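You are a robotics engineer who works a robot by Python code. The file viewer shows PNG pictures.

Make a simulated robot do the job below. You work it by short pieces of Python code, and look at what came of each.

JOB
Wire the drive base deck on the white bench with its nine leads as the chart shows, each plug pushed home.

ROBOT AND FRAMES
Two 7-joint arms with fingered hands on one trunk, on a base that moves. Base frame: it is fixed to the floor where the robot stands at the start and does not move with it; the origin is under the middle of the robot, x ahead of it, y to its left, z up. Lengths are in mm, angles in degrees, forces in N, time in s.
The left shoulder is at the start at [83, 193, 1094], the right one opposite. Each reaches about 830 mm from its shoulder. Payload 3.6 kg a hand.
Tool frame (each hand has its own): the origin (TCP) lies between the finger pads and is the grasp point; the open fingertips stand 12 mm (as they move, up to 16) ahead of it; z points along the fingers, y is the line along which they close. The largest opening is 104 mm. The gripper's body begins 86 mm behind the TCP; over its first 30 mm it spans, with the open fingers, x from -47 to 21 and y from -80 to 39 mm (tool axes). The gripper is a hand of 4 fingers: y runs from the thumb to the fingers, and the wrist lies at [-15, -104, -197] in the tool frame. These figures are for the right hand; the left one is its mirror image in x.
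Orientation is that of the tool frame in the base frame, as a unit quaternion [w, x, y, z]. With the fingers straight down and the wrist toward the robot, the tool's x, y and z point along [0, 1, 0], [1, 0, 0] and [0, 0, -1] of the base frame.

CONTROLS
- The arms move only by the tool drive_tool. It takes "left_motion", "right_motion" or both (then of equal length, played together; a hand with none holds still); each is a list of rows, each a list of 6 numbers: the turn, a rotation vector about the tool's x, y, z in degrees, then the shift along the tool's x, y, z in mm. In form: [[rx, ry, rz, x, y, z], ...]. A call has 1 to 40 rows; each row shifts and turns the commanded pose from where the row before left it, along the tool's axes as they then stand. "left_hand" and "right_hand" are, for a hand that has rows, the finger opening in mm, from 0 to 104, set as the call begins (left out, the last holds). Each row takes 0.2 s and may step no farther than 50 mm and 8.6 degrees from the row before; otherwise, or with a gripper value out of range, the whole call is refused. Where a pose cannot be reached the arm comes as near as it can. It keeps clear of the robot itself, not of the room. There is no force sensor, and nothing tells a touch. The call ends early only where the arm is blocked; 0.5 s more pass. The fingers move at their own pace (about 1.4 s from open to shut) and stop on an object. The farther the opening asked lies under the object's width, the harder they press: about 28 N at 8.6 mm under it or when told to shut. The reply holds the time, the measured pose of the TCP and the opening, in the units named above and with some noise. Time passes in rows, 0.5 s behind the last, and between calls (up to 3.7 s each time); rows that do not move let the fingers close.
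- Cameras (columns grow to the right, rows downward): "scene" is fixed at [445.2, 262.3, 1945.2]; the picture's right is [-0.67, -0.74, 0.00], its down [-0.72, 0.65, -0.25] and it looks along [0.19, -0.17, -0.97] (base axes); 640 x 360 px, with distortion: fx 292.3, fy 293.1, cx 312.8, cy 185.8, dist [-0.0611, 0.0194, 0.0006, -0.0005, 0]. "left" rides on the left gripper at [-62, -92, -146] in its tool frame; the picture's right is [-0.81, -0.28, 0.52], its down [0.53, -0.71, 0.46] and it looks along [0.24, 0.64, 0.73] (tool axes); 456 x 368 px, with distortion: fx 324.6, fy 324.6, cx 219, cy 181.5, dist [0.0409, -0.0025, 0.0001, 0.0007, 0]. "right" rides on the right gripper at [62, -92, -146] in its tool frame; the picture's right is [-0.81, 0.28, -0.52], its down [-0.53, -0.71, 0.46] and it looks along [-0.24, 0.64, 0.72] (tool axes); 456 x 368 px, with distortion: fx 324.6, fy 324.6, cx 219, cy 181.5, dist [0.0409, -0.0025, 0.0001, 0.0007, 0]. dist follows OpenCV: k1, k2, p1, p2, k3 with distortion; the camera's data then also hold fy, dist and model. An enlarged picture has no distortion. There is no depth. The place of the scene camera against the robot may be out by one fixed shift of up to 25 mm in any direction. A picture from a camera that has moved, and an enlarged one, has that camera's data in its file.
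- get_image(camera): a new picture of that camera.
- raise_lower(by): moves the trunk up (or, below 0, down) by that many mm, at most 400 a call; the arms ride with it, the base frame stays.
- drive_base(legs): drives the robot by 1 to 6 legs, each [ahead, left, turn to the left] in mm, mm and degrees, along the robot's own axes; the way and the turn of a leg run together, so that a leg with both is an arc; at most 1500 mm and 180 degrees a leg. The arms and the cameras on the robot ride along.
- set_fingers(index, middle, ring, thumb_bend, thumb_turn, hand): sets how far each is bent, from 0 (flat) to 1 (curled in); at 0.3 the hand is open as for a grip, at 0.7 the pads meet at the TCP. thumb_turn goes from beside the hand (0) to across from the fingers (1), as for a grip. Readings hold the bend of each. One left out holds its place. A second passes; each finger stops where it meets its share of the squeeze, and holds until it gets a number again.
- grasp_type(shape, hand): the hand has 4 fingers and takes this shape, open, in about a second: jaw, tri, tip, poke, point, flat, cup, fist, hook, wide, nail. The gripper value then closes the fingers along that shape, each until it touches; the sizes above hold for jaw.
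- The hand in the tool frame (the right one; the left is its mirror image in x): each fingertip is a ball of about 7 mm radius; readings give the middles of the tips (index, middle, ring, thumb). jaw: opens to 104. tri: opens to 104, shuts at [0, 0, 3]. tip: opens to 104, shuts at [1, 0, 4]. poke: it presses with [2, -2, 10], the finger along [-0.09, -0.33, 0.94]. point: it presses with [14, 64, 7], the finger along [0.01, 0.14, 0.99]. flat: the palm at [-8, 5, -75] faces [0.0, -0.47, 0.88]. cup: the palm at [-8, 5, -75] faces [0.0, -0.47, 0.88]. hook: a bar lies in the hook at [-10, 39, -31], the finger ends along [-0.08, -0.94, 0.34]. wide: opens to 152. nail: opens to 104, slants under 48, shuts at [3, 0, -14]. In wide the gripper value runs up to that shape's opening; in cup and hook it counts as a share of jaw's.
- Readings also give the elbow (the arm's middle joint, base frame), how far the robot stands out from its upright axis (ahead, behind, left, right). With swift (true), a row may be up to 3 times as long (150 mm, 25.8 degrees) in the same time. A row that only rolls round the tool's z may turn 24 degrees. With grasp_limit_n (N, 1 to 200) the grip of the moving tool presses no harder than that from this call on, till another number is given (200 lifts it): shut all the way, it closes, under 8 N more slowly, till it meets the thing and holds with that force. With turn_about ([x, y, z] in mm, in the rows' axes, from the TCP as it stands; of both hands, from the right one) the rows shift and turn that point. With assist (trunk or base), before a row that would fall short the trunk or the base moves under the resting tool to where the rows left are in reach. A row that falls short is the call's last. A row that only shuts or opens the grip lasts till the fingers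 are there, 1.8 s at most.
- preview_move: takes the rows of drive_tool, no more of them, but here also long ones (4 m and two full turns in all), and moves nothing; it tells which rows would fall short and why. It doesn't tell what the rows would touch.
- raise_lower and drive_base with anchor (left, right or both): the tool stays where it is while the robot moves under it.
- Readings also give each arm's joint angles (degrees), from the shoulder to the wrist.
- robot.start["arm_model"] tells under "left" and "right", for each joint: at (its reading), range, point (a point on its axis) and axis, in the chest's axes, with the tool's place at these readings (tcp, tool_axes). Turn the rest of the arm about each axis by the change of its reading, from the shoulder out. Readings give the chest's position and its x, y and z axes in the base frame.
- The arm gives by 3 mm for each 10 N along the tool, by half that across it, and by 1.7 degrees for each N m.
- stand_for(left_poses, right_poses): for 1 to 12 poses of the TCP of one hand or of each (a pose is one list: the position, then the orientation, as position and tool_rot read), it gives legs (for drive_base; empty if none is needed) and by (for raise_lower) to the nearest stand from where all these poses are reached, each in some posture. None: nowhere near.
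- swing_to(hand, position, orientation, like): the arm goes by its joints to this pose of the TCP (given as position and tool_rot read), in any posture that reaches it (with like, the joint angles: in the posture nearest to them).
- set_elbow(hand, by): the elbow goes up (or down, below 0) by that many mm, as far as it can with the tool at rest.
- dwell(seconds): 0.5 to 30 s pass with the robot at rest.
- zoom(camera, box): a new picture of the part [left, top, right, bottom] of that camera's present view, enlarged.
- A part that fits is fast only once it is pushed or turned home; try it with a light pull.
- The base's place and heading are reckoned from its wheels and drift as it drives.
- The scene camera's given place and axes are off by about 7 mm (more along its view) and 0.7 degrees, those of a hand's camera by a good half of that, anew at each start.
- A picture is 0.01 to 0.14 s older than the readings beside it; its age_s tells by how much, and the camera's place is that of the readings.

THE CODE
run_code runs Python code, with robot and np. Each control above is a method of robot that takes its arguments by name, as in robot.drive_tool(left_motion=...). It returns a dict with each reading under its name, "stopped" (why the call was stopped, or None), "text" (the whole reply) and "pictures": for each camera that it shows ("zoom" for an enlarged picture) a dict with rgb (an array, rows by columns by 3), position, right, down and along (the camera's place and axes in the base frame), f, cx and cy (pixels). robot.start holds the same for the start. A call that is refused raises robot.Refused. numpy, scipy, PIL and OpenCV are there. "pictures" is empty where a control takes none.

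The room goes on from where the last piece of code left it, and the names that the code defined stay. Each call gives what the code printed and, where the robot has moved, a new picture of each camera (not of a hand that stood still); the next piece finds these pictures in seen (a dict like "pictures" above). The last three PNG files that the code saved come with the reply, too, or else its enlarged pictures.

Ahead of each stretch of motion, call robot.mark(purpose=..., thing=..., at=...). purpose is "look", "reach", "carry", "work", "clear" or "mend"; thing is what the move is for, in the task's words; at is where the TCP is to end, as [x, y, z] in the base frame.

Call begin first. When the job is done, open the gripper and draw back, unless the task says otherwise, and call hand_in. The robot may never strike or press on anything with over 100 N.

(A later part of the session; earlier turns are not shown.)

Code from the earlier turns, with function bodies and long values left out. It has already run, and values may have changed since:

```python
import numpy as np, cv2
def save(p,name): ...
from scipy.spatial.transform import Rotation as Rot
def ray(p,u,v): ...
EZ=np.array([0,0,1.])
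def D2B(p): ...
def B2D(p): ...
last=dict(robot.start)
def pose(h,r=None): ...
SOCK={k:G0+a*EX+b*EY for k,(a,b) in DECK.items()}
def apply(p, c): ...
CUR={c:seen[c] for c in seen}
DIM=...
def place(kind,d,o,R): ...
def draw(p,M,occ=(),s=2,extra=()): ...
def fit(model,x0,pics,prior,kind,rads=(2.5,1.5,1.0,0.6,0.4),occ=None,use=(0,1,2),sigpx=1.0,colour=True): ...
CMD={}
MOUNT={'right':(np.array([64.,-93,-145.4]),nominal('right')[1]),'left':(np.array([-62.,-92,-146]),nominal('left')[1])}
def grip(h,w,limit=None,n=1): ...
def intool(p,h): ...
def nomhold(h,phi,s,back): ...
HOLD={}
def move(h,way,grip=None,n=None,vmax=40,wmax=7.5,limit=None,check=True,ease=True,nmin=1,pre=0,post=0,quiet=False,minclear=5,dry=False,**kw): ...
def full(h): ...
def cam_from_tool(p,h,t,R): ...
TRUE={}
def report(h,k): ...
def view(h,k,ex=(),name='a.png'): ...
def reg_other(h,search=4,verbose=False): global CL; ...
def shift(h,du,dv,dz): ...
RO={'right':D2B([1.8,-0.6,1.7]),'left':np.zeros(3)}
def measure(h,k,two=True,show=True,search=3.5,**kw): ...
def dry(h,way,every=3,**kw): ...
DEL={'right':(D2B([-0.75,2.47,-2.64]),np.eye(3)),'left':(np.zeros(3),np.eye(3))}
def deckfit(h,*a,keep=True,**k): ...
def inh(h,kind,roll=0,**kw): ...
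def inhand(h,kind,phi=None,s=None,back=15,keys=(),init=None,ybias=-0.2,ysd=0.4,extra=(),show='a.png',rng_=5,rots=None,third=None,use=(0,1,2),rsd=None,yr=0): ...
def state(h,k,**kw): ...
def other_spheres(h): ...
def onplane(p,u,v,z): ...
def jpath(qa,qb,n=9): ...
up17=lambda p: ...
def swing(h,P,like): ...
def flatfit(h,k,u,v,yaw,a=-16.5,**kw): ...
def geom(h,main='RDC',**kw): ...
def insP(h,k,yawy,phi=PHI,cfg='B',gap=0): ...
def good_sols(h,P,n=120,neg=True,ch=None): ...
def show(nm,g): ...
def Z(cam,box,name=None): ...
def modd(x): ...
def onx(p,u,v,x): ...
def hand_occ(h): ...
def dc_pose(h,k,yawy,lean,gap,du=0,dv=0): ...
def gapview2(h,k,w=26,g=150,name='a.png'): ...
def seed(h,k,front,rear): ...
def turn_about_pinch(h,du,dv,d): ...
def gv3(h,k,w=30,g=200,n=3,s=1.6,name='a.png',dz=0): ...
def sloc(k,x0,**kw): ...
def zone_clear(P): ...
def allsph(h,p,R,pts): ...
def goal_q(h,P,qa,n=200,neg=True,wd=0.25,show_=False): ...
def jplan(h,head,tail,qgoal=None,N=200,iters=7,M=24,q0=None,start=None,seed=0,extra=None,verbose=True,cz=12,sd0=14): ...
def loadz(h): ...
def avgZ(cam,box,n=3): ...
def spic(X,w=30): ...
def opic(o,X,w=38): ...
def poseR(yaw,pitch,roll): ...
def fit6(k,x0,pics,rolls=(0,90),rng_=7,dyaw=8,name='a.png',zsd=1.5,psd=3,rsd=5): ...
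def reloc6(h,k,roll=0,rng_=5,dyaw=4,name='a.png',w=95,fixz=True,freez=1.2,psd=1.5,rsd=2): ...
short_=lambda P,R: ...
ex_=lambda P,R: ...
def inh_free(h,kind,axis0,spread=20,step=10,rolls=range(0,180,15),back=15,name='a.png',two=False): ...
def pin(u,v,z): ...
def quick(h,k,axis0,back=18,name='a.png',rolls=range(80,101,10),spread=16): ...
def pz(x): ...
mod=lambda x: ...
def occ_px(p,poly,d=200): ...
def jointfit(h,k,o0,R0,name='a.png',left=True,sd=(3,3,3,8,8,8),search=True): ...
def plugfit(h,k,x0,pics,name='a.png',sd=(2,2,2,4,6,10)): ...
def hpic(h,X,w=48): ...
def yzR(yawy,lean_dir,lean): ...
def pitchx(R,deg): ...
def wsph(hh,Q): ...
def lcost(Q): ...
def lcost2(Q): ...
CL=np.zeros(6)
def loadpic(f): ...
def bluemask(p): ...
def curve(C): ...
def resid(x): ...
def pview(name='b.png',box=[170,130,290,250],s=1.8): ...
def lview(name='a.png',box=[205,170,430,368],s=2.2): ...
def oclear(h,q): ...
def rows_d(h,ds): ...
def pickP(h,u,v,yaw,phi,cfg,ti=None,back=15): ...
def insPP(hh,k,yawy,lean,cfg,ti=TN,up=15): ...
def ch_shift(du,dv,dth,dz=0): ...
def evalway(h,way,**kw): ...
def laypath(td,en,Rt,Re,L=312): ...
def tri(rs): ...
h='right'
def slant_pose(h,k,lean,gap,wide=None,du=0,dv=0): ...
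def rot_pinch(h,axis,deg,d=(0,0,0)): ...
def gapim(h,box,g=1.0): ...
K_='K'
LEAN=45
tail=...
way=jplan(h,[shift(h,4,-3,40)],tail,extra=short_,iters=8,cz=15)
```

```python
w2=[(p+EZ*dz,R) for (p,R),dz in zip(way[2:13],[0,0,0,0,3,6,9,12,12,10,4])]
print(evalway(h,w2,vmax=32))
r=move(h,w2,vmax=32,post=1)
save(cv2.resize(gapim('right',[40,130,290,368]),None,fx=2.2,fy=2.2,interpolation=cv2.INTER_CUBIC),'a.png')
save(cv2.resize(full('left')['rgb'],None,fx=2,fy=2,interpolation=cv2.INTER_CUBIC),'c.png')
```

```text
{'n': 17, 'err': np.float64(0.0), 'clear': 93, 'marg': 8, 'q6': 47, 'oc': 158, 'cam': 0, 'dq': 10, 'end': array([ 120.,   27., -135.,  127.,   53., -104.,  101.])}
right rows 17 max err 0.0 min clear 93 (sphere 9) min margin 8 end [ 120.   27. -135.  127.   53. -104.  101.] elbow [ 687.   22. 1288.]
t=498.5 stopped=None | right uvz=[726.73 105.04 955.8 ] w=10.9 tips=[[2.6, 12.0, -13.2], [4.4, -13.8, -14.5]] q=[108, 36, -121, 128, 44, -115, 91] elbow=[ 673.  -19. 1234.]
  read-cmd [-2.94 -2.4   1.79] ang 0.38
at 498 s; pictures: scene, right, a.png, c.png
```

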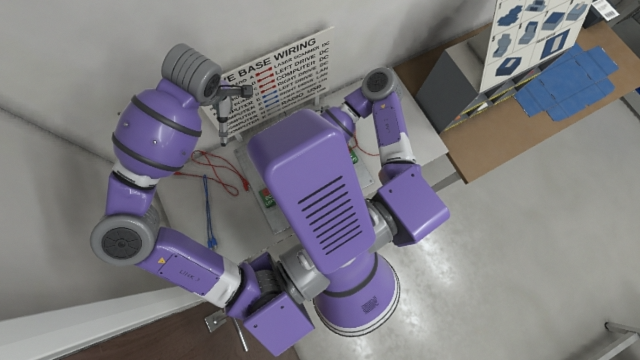

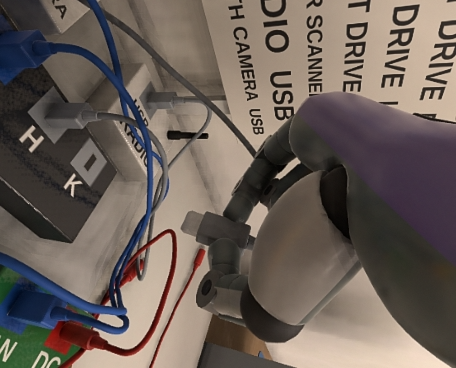

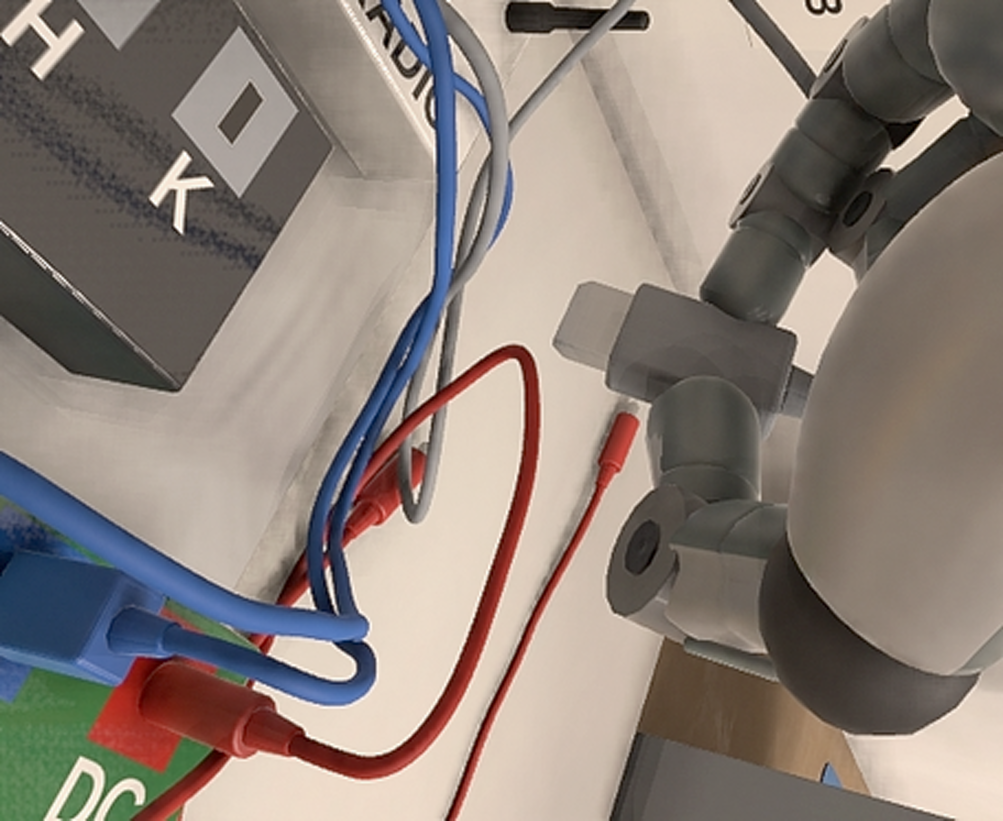

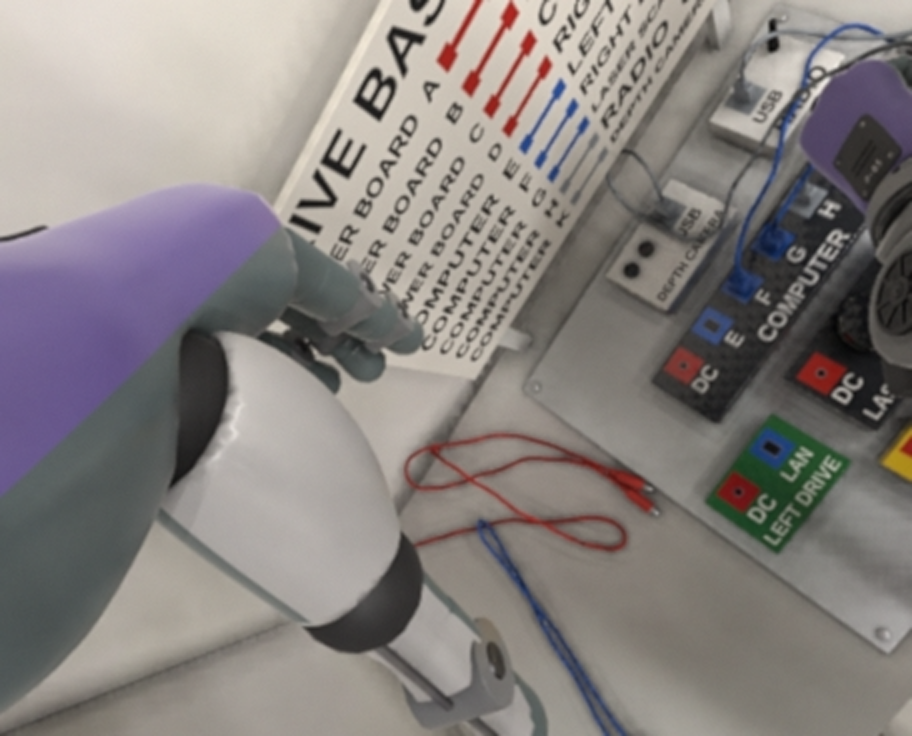

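```python
t,R=pose(h); deckfit(h,main='K',init=(t+RO[h],R),show='b.png',search=4)
pr=cam_from_tool(full(h),h,*TRUE[h])
def on_u(p,x,y,u):
    o,d=ray(p,x,y); o=B2D(o); d=B2D(d); return (o+d*(u-o[0])/d[0]).round()
for nm,pts in [('G',[(75,50),(110,80),(137,125),(150,170),(147,215),(130,258),(112,290)]),('H',[(100,116),(135,125),(160,150),(165,180),(155,210),(143,240)]),('SLAN',[(5,262),(50,292),(90,308),(125,313)])]:
    print(nm,[on_u(pr,x,y,770 if nm!='SLAN' else 680).tolist() for x,y in pts])
reg_other(h,search=6); print(CL)
```

```text
deck: true-cmd [-1.25 -1.69  2.9 ] true-read [1.7  0.71 1.11] rot [0.17 0.17 0.12] [] sd [0.02 0.04 0.04] RLAN:20/41,3/32 RDC:23/48,0/24 G:6/26,0/20 H:37/48,1/32 K:24/48,27/32 RUSB:38/48,0/32
  TIP rel K [-44.62   8.75 100.24] front z 108.73 tilt u,v 0.2 18.0 yaw -0.1
G [[770.0, 201.0, 890.0], [770.0, 184.0, 901.0], [770.0, 154.0, 902.0], [770.0, 114.0, 893.0], [770.0, 55.0, 863.0], [770.0, -46.0, 794.0], [770.0, -188.0, 686.0]]
H [[770.0, 161.0, 879.0], [770.0, 154.0, 901.0], [770.0, 134.0, 909.0], [770.0, 105.0, 901.0], [770.0, 64.0, 875.0], [770.0, 6.0, 836.0]]
SLAN [[680.0, 150.0, 876.0], [680.0, 114.0, 874.0], [680.0, 101.0, 893.0], [680.0, 111.0, 921.0]]
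[-0.87  0.3  -0.5  -0.09  0.03 -0.07]
at 498 s; pictures: b.png
```

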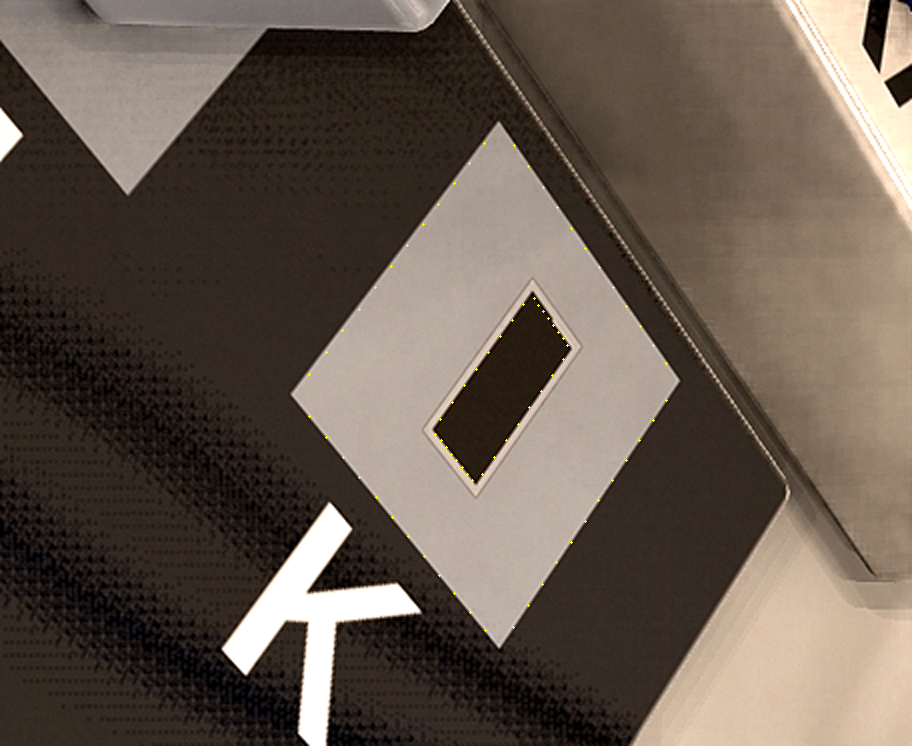

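```python
pl=apply(CUR['left'],CL)
def tricurve(p1,pts1,p2,pts2):
    P=np.array(pts2,float); s=np.linspace(0,len(P)-1,300); Q=np.c_[np.interp(s,range(len(P)),P[:,0]),np.interp(s,range(len(P)),P[:,1])]
    R2=[ray(p2,*q) for q in Q]; out=[]
    for a in pts1:
        r1=ray(p1,*a); c=[tri([r1,r2]) for r2 in R2]; i=np.argmin([abs((r2[0]-r1[0])@np.cross(r1[1],r2[1]))/np.linalg.norm(np.cross(r1[1],r2[1])) for r2 in R2]); out.append(np.r_[c[i][0].round(),c[i][1][0]])
    return np.array(out)
print(tricurve(pl,[(400,95),(415,72),(432,57),(442,42),(456,27)],pr,[(75,50),(110,80),(137,125),(150,170),(147,215),(130,258),(112,290)]))
print(tricurve(pl,[(412,72),(418,58),(432,42),(441,28)],pr,[(100,116),(135,125),(160,150),(165,180),(155,210),(143,240),(138,275)]))
w3=[slant_pose(h,K_,LEAN,60,du=-42),slant_pose(h,K_,LEAN,24,du=-38),slant_pose(h,K_,LEAN,17,du=0)]
print(evalway(h,w3,vmax=15)); dry(h,w3,vmax=15)
```

```text
[[768.  171.  903.    0. ]
 [772.  130.  895.    0.1]
 [766.   97.  886.    0.1]
 [770.   64.  868.    0.2]
 [770.   26.  843.    0.2]]
[[774.  134.  904.    0. ]
 [780.  109.  896.    0.1]
 [780.   74.  880.    0. ]
 [786.   41.  858.    0. ]]
{'n': 10, 'err': np.float64(0.0), 'clear': 52, 'marg': 11, 'q6': 100, 'oc': 203, 'cam': 0, 'dq': 3, 'end': array([ 102.,   30., -128.,  109.,   38., -100.,   90.])}
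right rows 10 max err 0.0 min clear 52 (sphere 10) min margin 11 end [ 102.   30. -128.  109.   38. -100.   90.] elbow [ 679.    8. 1204.]
[730. 105. 947.] [ 119.   27. -135.  127.   52. -104.  101.] 0.0 124 [ 687.   21. 1283.]
[733.  99. 910.] [ 112.   29. -135.  122.   45. -104.  100.] 0.0 91 [ 686.   14. 1246.]
[742.  99. 874.] [ 105.   29. -133.  116.   40. -103.   97.] 0.0 56 [ 683.   14. 1212.]
[774.  99. 871.] [ 102.   30. -128.  109.   38. -100.   90.] 0.0 52 [ 679.    8. 1204.]
every row is in reach
at 498 s; pictures: scene
```

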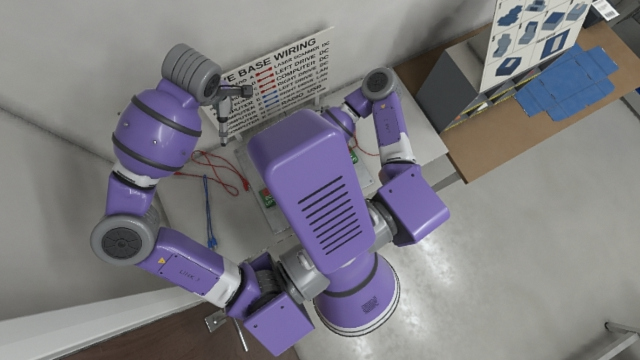

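```python
DEL[h]=(D2B([1.0,-1.0,2.5]),DEL[h][1])
w3=[slant_pose(h,K_,LEAN,62,du=-33),slant_pose(h,K_,LEAN,27,du=-29),slant_pose(h,K_,LEAN,17,du=-15),slant_pose(h,K_,LEAN,13,du=0)]
r=move(h,w3,vmax=14,post=1)
e=measure(h,K_,two=False)
save(cv2.resize(gapim('right',[90,110,300,330]),None,fx=2.2,fy=2.2,interpolation=cv2.INTER_CUBIC),'b.png')
save(cv2.resize(gapim('left',[330,0,456,140]),None,fx=2,fy=2,interpolation=cv2.INTER_CUBIC),'c.png')
```

```text
right rows 9 max err 0.0 min clear 49 (sphere 10) min margin 11 end [ 102.   30. -129.  109.   38. -100.   91.] elbow [ 679.    8. 1202.]
t=500.7 stopped=None | right uvz=[771.4   98.71 868.  ] w=10.7 tips=[[2.6, 12.0, -13.2], [3.2, -14.6, -14.7]] q=[100, 32, -125, 110, 35, -102, 88] elbow=[ 675.   -0. 1188.]
  read-cmd [-0.73  0.67  0.8 ] ang 0.16
deck: true-cmd [1.12 0.22 2.75] true-read [ 1.85 -0.45  1.95] rot [ 0.16  0.13 -0.07] [] sd [0.02 0.05 0.04] G:29/48,0/32 H:37/48,0/32 K:33/48,26/32 RUSB:30/48,3/32
  TIP rel K [ 0.09  1.2  13.22] front z 21.72 tilt u,v -0.1 17.9 yaw 0.0
inhand x [ 1.96 -0.57  1.94 -0.79  1.6  -1.13] inl 0.72 tip [25.83 -2.34 -1.85] centre-mid [-0.53  1.99] back 16.9
  TIP rel K [-1.39  3.56 13.95] front z 22.27 tilt u,v -1.7 21.1 yaw -3.0
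at 501 s; pictures: scene, right, a.png, b.png, c.png
```

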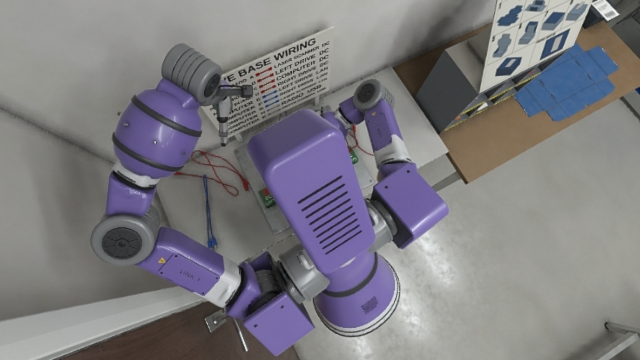

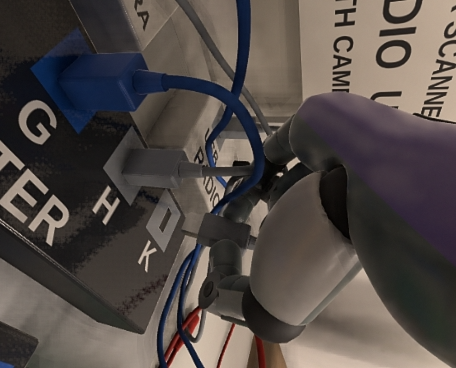

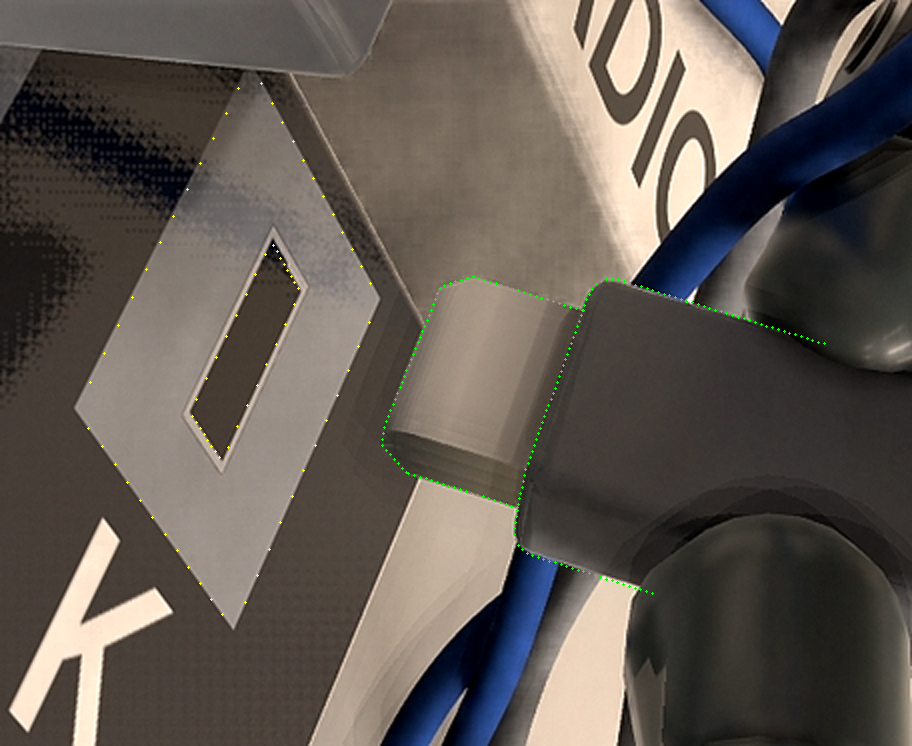

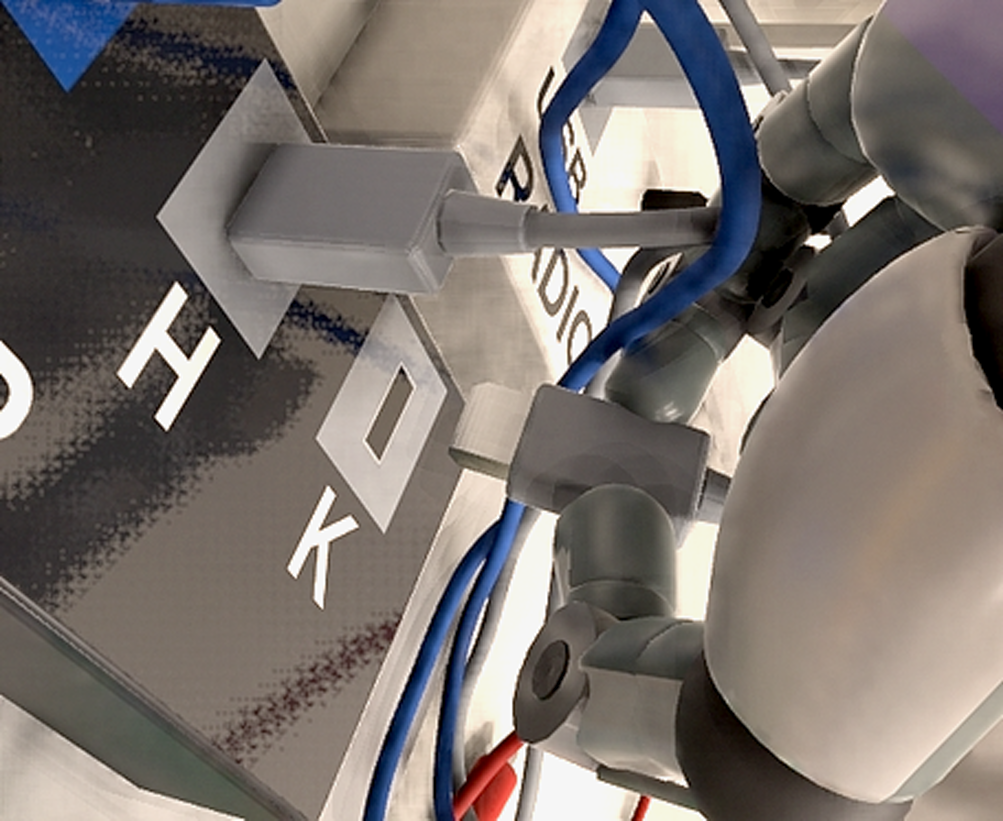

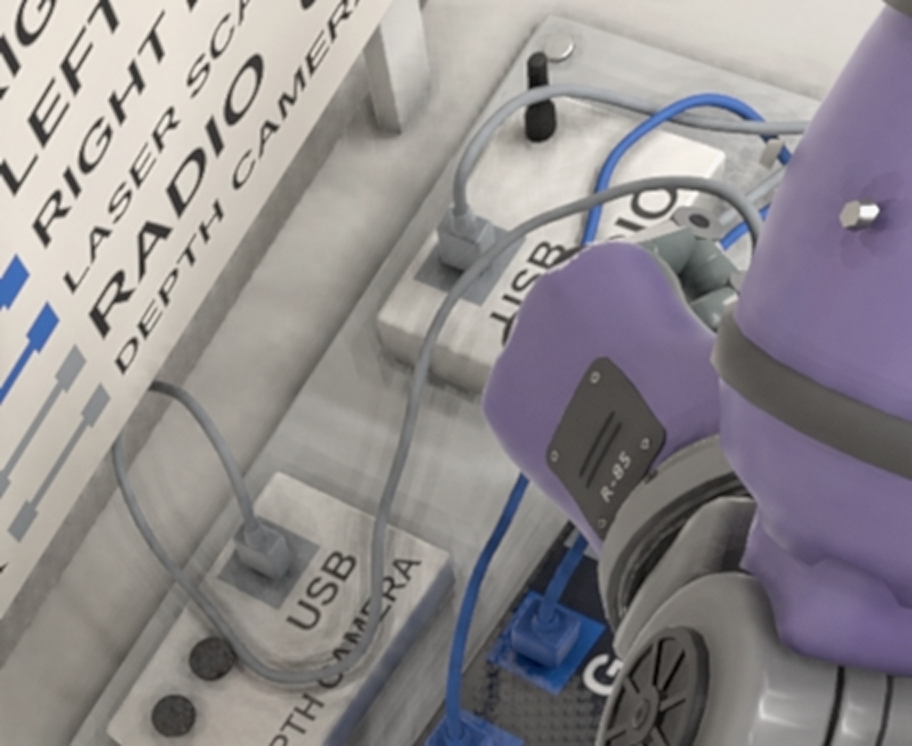

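```python
for i in range(3):
    inhand(h,'usb',phi=65,s=1,init=True,back=16,show='a.png' if i==2 else None,ysd=1.0); report(h,K_)
```

```text
inhand x [ 0.79 -1.26  0.84  2.13  1.84 -1.22] inl 0.75 tip [26.19 -3.09 -3.04] centre-mid [-1.24  0.87] back 16.8
  TIP rel K [-2.03  4.71 14.56] front z 22.86 tilt u,v -1.8 21.3 yaw -5.7
inhand x [ 0.8  -1.24  0.82  2.76  1.87 -1.31] inl 0.75 tip [26.22 -3.11 -3.08] centre-mid [-1.22  0.84] back 16.8
  TIP rel K [-2.05  4.75 14.57] front z 22.87 tilt u,v -1.8 21.3 yaw -6.3
inhand x [ 0.81 -1.18  0.89  2.88  1.87 -1.36] inl 0.76 tip [26.19 -3.07 -3.01] centre-mid [-1.16  0.91] back 16.8
  TIP rel K [-2.02  4.68 14.54] front z 22.83 tilt u,v -1.9 21.3 yaw -6.3
at 501 s; pictures: a.png
```

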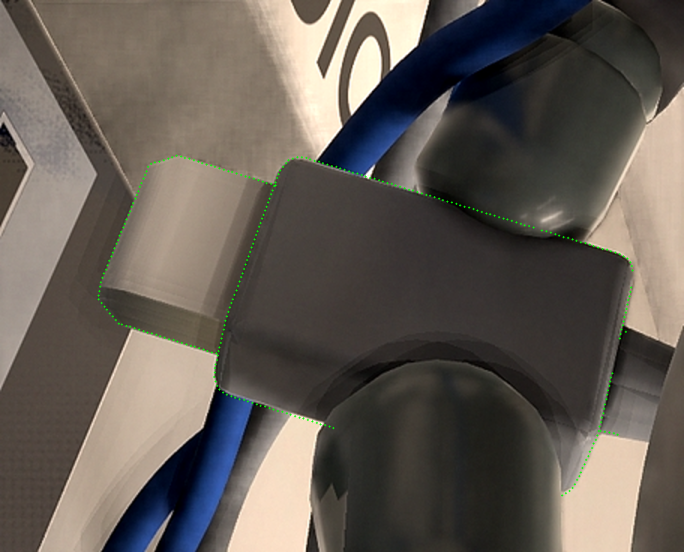

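```python
p=intool(avgZ(h,[180,202,258,264],6),h); p['occ']=hand_occ(h); PK_=p
im=p['rgb'].astype(float); im=(im/140).clip(0,1)**0.7*255
save(cv2.resize(im.astype(np.uint8),None,fx=2.6,fy=2.6,interpolation=cv2.INTER_CUBIC),'a.png')
```

```text
at 501 s; pictures: a.png
```

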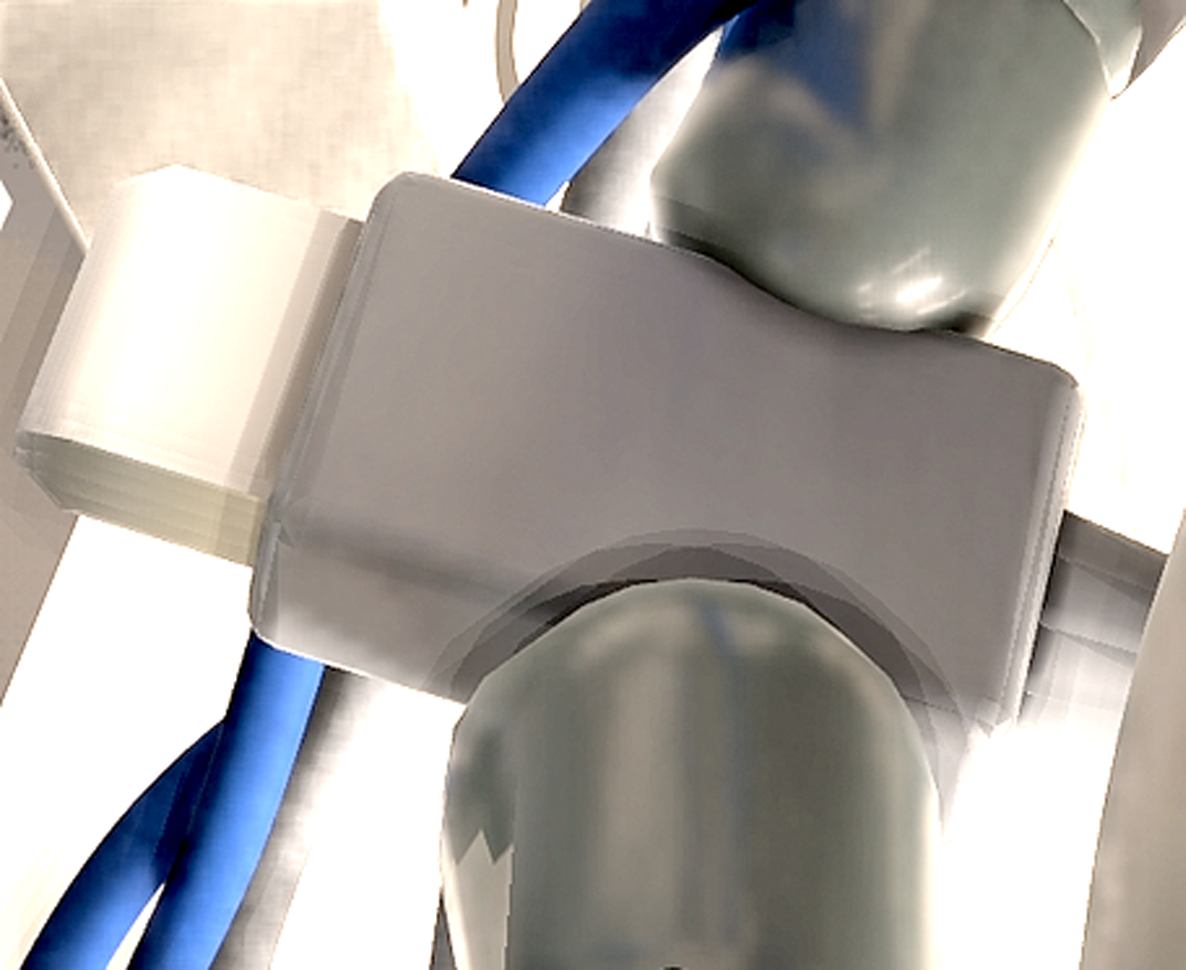

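```python
o0,R0,mid=nomhold(h,65,1,16)
def pz(x): Rr=R0@Rot.from_euler('xyz',x[3:6],degrees=True).as_matrix(); return mid+Rr[:,0]*16+R0@x[:3],Rr
for ro in [-3,0,3]:
    x0=np.array([0.8,-0.5,2.0,ro,1.5,-1.2]); mod=lambda x:[place('usb',DIM['usb'],*pz(x))]
    x,inf=fit(mod,x0,[PK_],lambda x:(x-x0)/np.array([5,5,5,.05,8,8]),'usb',rads=(1.0,.6,.4,.25,.2))
    o,Rr=pz(x); HOLD[h].update(o=o,R=Rr); print(ro,x,inf['inl'],'y',o[1]-16*Rr[1,0]); report(h,K_)
    if ro==0: x_0=x; save(draw(PK_,mod(x),s=3),'a.png')
o,Rr=pz(x_0); HOLD[h].update(o=o,R=Rr)
```

```text
-3 [ 0.76 -1.41  0.83 -3.    1.74 -0.93] 0.72 y -2.7095886200194474
  TIP rel K [-2.06  4.66 14.58] front z 22.89 tilt u,v -1.5 21.2 yaw -1.0
0 [ 0.76 -1.32  0.84  0.    1.84 -1.06] 0.74 y -2.621539352469689
  TIP rel K [-2.03  4.69 14.59] front z 22.89 tilt u,v -1.6 21.3 yaw -3.8
3 [ 0.76 -1.38  0.64  3.    1.82 -1.22] 0.77 y -2.6779352905251446
  TIP rel K [-2.14  4.89 14.66] front z 22.96 tilt u,v -1.7 21.3 yaw -6.5
at 501 s; pictures: a.png
```

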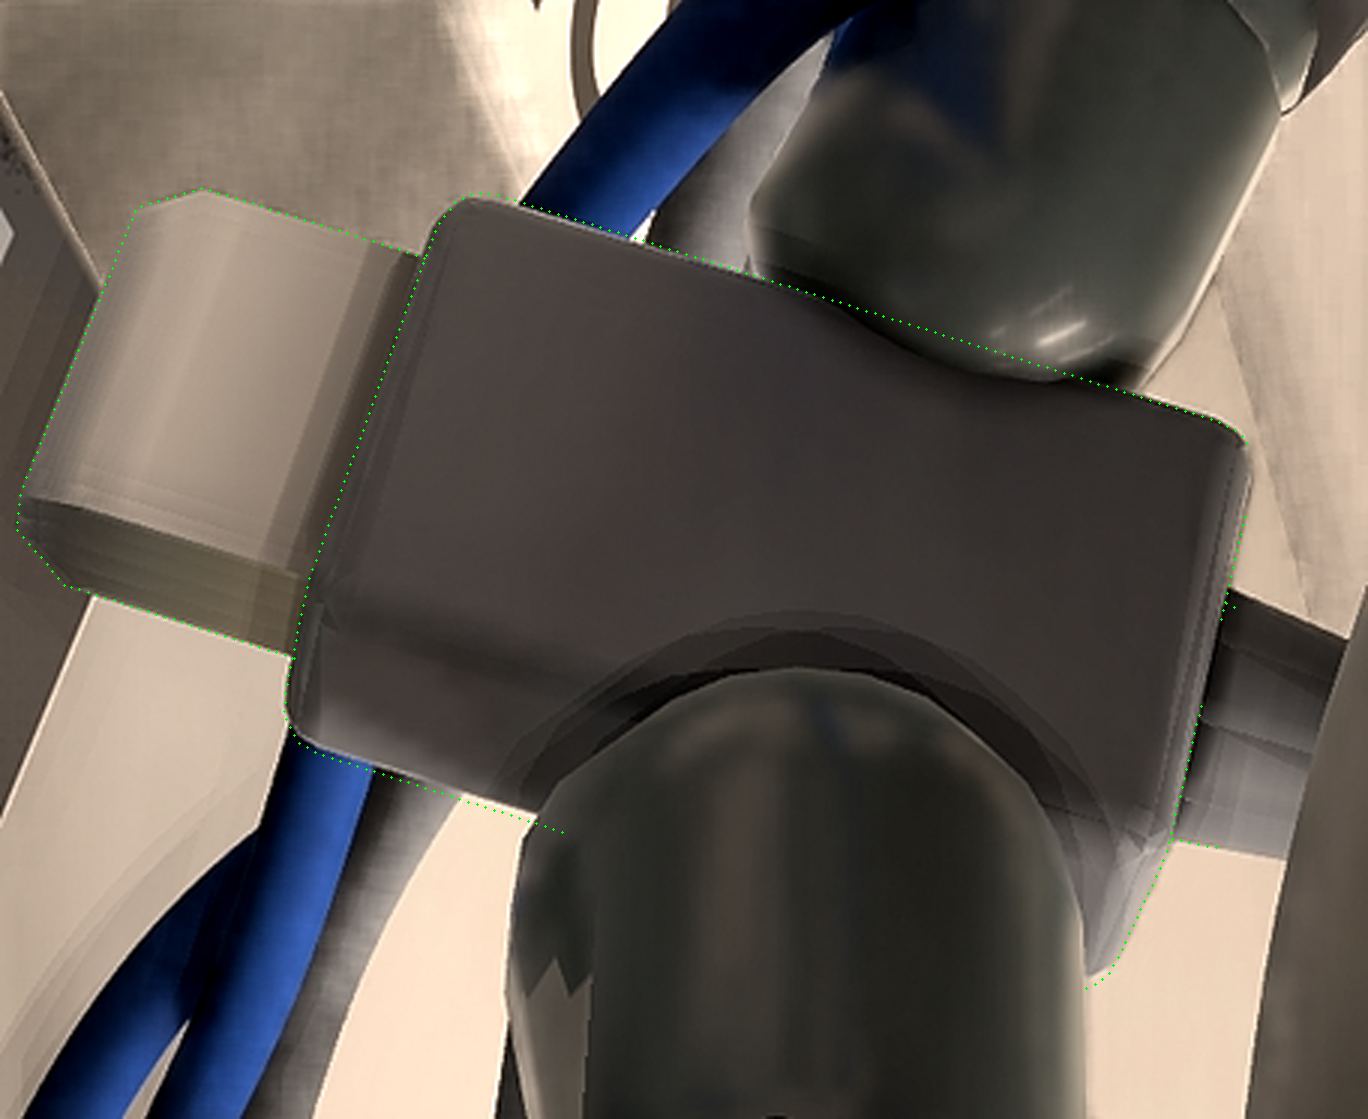

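```python
cam_t=MOUNT[h][0]; H=HOLD[h]; cen=H['o']-16*H['R'][:,0]; rayd=(cen-cam_t)/np.linalg.norm(cen-cam_t)
H['o']=H['o']+rayd*((-1.55-cen[1])/rayd[1]); report(h,K_)
robot.mark(purpose='work',thing='grey USB plug into socket K',at=slant_pose(h,K_,LEAN,-9)[0].round().tolist())
P=slant_pose(h,K_,46,1.2,dv=0.1); print(B2D(P[1]@H['R'][:,0]),B2D(P[0]-CMD[h][0]))
r=move(h,[P],n=4,post=1,minclear=0)
t,R=pose(h); deckfit(h,main=K_,init=(t+RO[h],R),show=None,search=3); view(h,K_)
save(cv2.resize(gapim(h,[160,200,215,255]),None,fx=2.2,fy=2.2,interpolation=cv2.INTER_CUBIC),'b.png')
```

```text
TIP rel K [-1.1   3.   13.95] front z 22.26 tilt u,v -1.6 21.3 yaw -3.8
[ 0.    0.36 -0.93] [  1.4   -2.54 -12.38]
right rows 4 max err 0.0 min clear 27 (sphere 10) min margin 13 end [  98.   32. -127.  110.   28. -102.   89.] elbow [ 670.   -1. 1179.]
t=502.0 stopped=None | right uvz=[771.95  94.93 855.1 ] w=10.7 tips=[[2.6, 12.0, -13.2], [3.2, -14.6, -14.7]] q=[98, 32, -128, 110, 29, -103, 90] elbow=[ 670.    3. 1182.]
  read-cmd [-1.58 -0.57  0.27] ang 0.21
deck: true-cmd [0.31 0.38 2.61] true-read [1.89 0.96 2.33] rot [-0.13  0.09 -0.05] [] sd [0.03 0.04 0.03] G:36/48,0/32 H:37/48,0/32 K:27/41,17/23 RUSB:33/48,3/32
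  TIP rel K [-0.74  0.21  1.  ] front z 9.37 tilt u,v 0.2 20.2 yaw -0.0
at 502 s; pictures: scene, right, a.png, b.png
```

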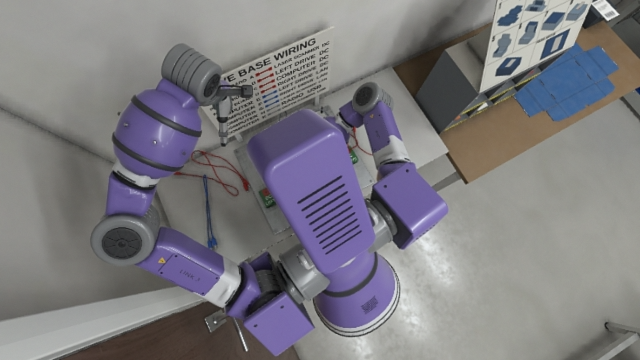

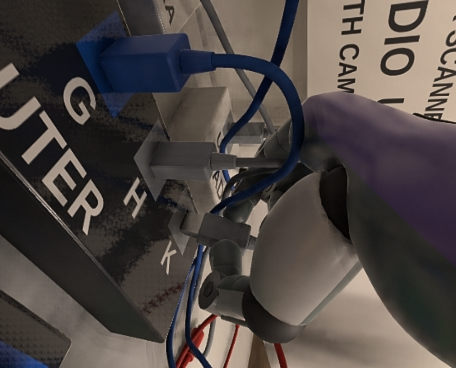

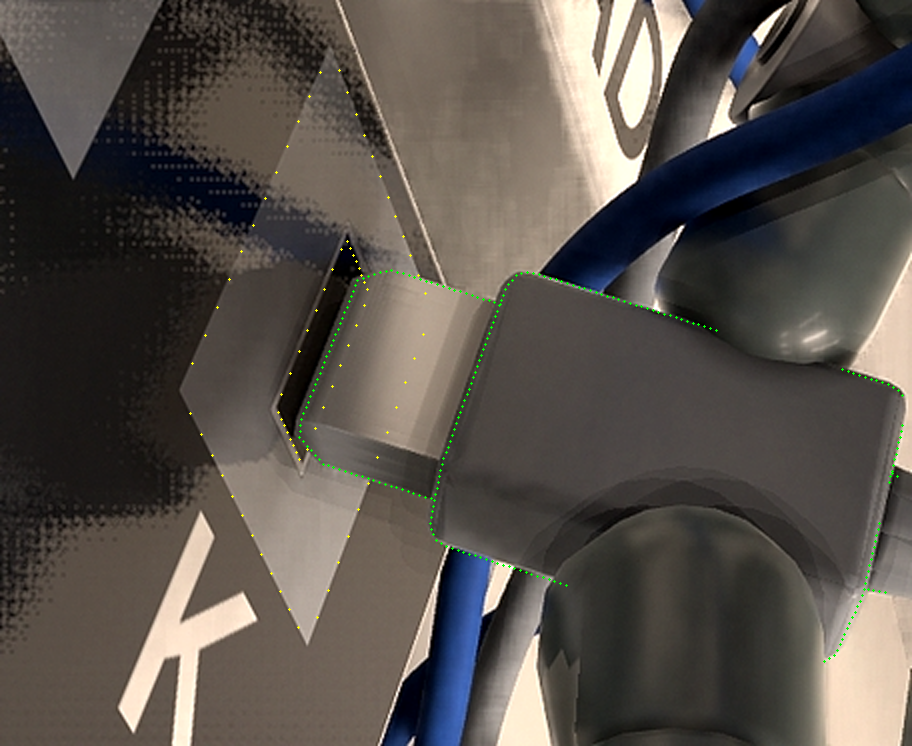

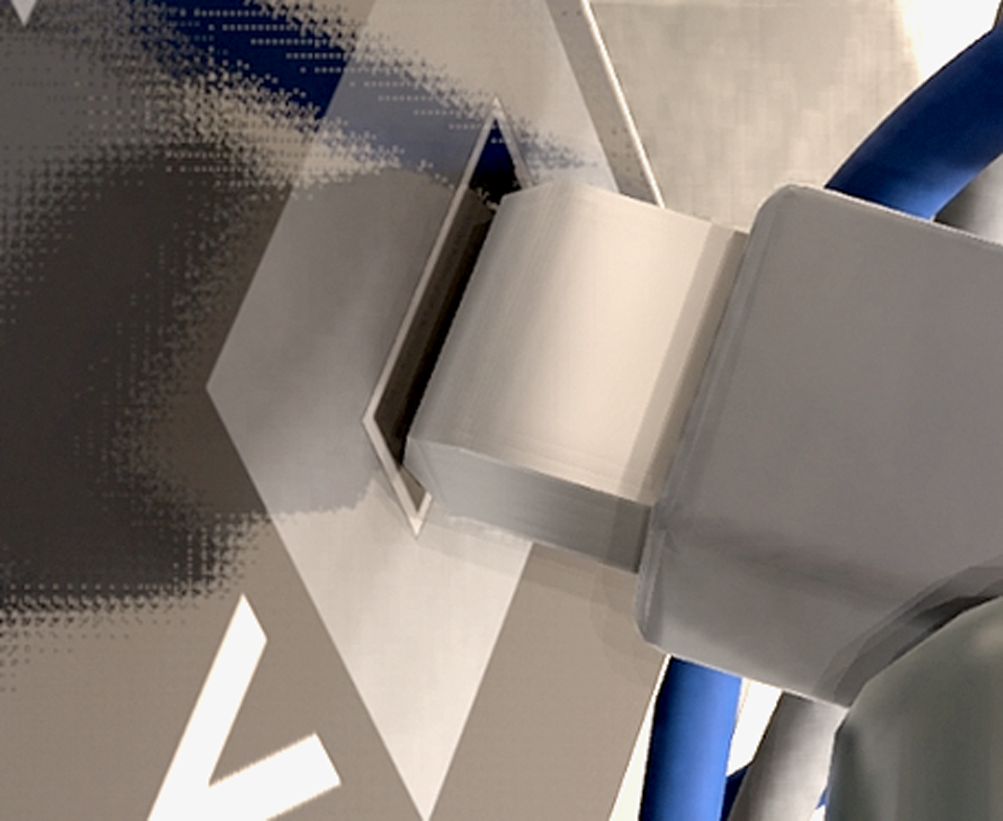

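```python
r=move(h,[shift(h,0.8,-0.1,-0.3),shift(h,0.8,0.4,-3.4)],n=3,post=1,minclear=0)
t,R=pose(h); deckfit(h,main=K_,init=(t+RO[h],R),show=None,search=3,keep=False)
save(cv2.resize(gapim(h,[165,200,220,255]),None,fx=2.2,fy=2.2,interpolation=cv2.INTER_CUBIC),'b.png')
```

```text
right rows 3 max err 0.0 min clear 24 (sphere 10) min margin 13 end [  96.   32. -126.  109.   27. -102.   88.] elbow [ 668.   -1. 1174.]
t=503.3 stopped=None | right uvz=[773.27  96.61 852.9 ] w=10.7 tips=[[2.6, 12.0, -13.2], [2.2, -14.3, -14.5]] q=[98, 31, -129, 109, 29, -102, 91] elbow=[ 672.    6. 1181.]
  read-cmd [-1.05  0.71  1.47] ang 0.39
deck: true-cmd [0.58 0.35 3.47] true-read [ 1.63 -0.35  2.  ] rot [-0.1   0.28  0.07] [] sd [0.03 0.04 0.03] G:35/48,0/32 H:37/48,0/32 K:26/40,16/19 RUSB:32/48,6/32
  TIP rel K [ 0.3   0.6  -1.51] front z 6.86 tilt u,v 0.2 20.3 yaw -0.0
at 503 s; pictures: scene, b.png
```

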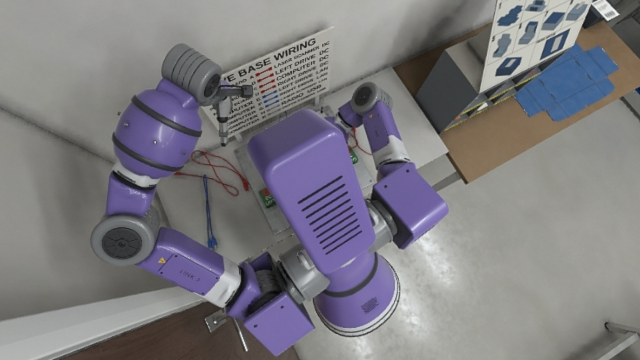

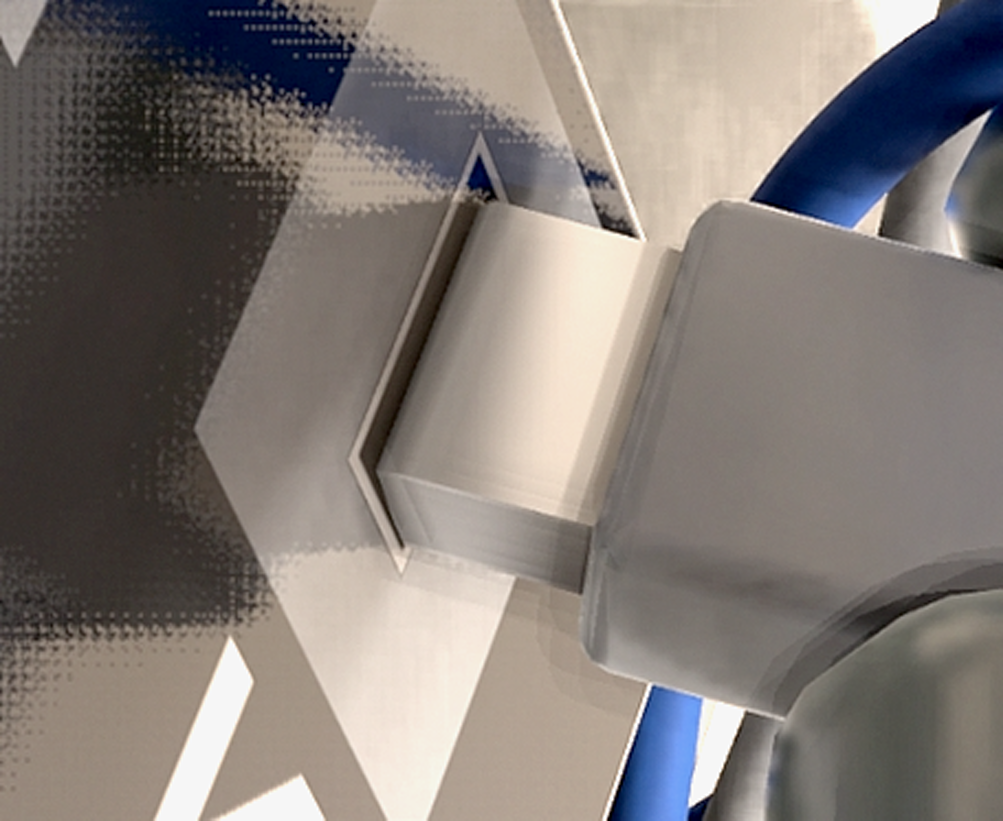

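```python
r=move(h,[shift(h,0,4.0,-0.6),shift(h,0,7.8,-2.6)],n=4,post=1,minclear=0)
x=state(h,K_,depths=(1,8),c0=(0,4,0),tr=6,yr=0,two=False)
save(cv2.resize(gapim(h,[175,200,230,255]),None,fx=2.0,fy=2.0,interpolation=cv2.INTER_CUBIC),'b.png')
```

```text
right rows 4 max err 0.0 min clear 23 (sphere 10) min margin 12 end [  96.   31. -126.  108.   28. -103.   89.] elbow [ 670.    6. 1171.]
t=504.7 stopped=None | right uvz=[774.71 104.31 853.  ] w=10.0 tips=[[2.6, 12.0, -13.2], [2.2, -14.3, -14.5]] q=[98, 30, -128, 108, 30, -102, 91] elbow=[ 675.   11. 1178.]
  read-cmd [0.39 0.6  4.17] ang 0.54
deck: true-cmd [ 1.24 -0.4   4.49] true-read [ 0.85 -1.01  0.31] rot [-0.08  0.21  0.1 ] [] sd [0.04 0.05 0.03] G:35/48,0/32 H:37/48,0/32 K:25/38,11/12 RUSB:34/48,8/32
  TIP rel K [ 1.04  7.62 -3.13] front z 5.24 tilt u,v 0.3 20.2 yaw -0.1
in K: off -0.1 -0.1 depth 2.78 (of 8.9) tilt -3.4 4.3 yaw -1.3 inl 0.82 tips in plug axes [-16.36  13.15  -2.2  -15.31 -13.17  -2.45]
at 505 s; pictures: scene, right, a.png, b.png
```

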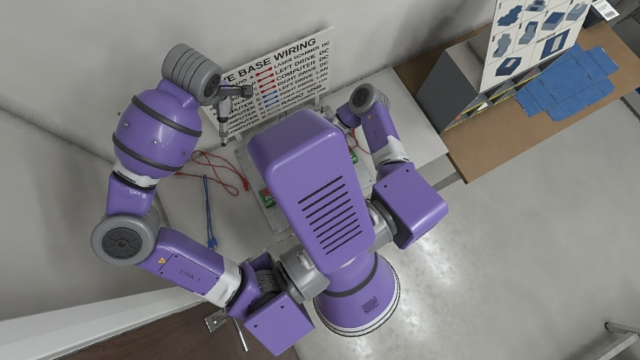

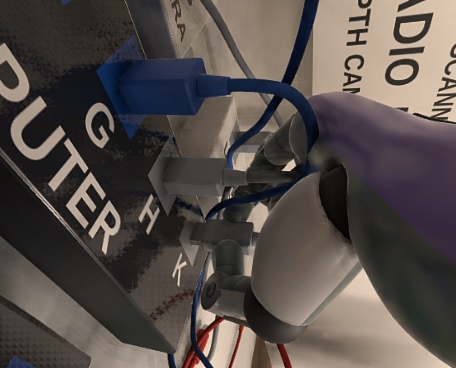

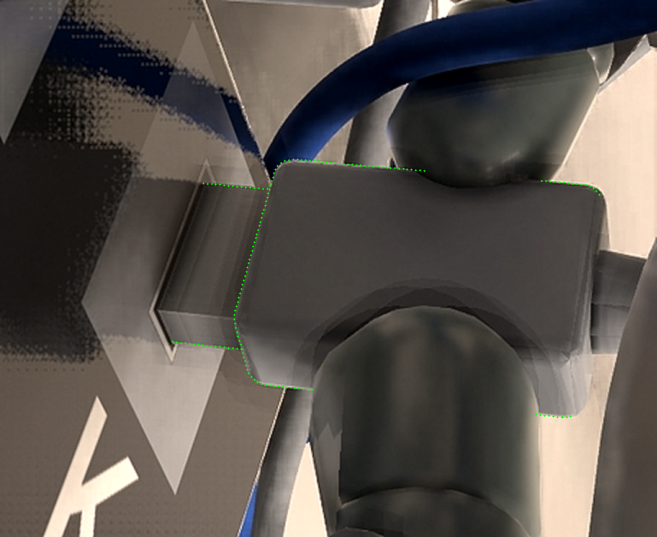

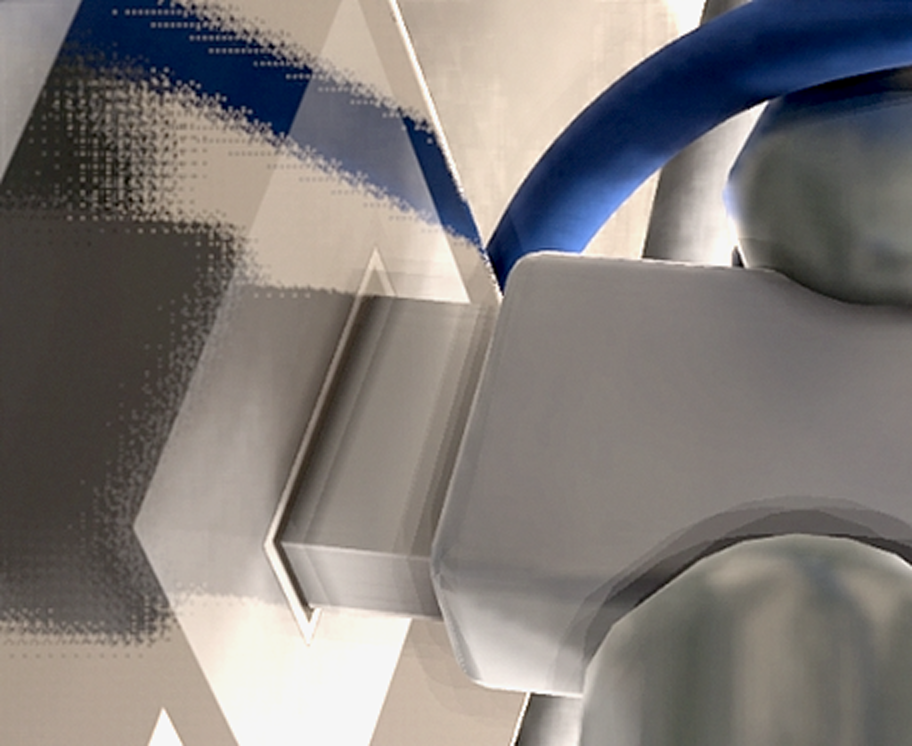

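```python
r=move(h,[shift(h,-1.6,1.5,-2),shift(h,-2.0,1.7,-5)],n=3,post=1,minclear=0)
x=state(h,K_,depths=(2,9),c0=(0,0,0),tr=6,yr=0,two=False)
```

```text
right rows 3 max err 0.0 min clear 19 (sphere 10) min margin 13 end [  95.   30. -127.  107.   28. -102.   90.] elbow [ 671.   10. 1169.]
t=505.8 stopped=None | right uvz=[773.52 105.34 848.4 ] w=10.3 tips=[[2.6, 12.0, -13.2], [2.2, -14.3, -14.5]] q=[97, 29, -128, 108, 30, -102, 91] elbow=[ 673.   11. 1178.]
  read-cmd [ 1.19 -0.06  4.57] ang 0.75
deck: true-cmd [ 2.79 -0.48  6.92] true-read [ 1.6  -0.42  2.35] rot [0.06 0.3  0.04] [] sd [0.04 0.06 0.04] G:33/48,0/32 H:37/48,1/32 K:24/37,9/10 RUSB:33/48,8/32
  TIP rel K [-0.64  1.76 -5.34] front z 3.57 tilt u,v -3.3 4.3 yaw -1.2
in K: off -0.1 0.0 depth 4.48 (of 8.9) tilt -3.1 1.1 yaw -2.5 inl 0.88 tips in plug axes [-15.48  12.86  -2.67 -14.55 -13.46  -2.42]
at 506 s; pictures: scene, a.png
```

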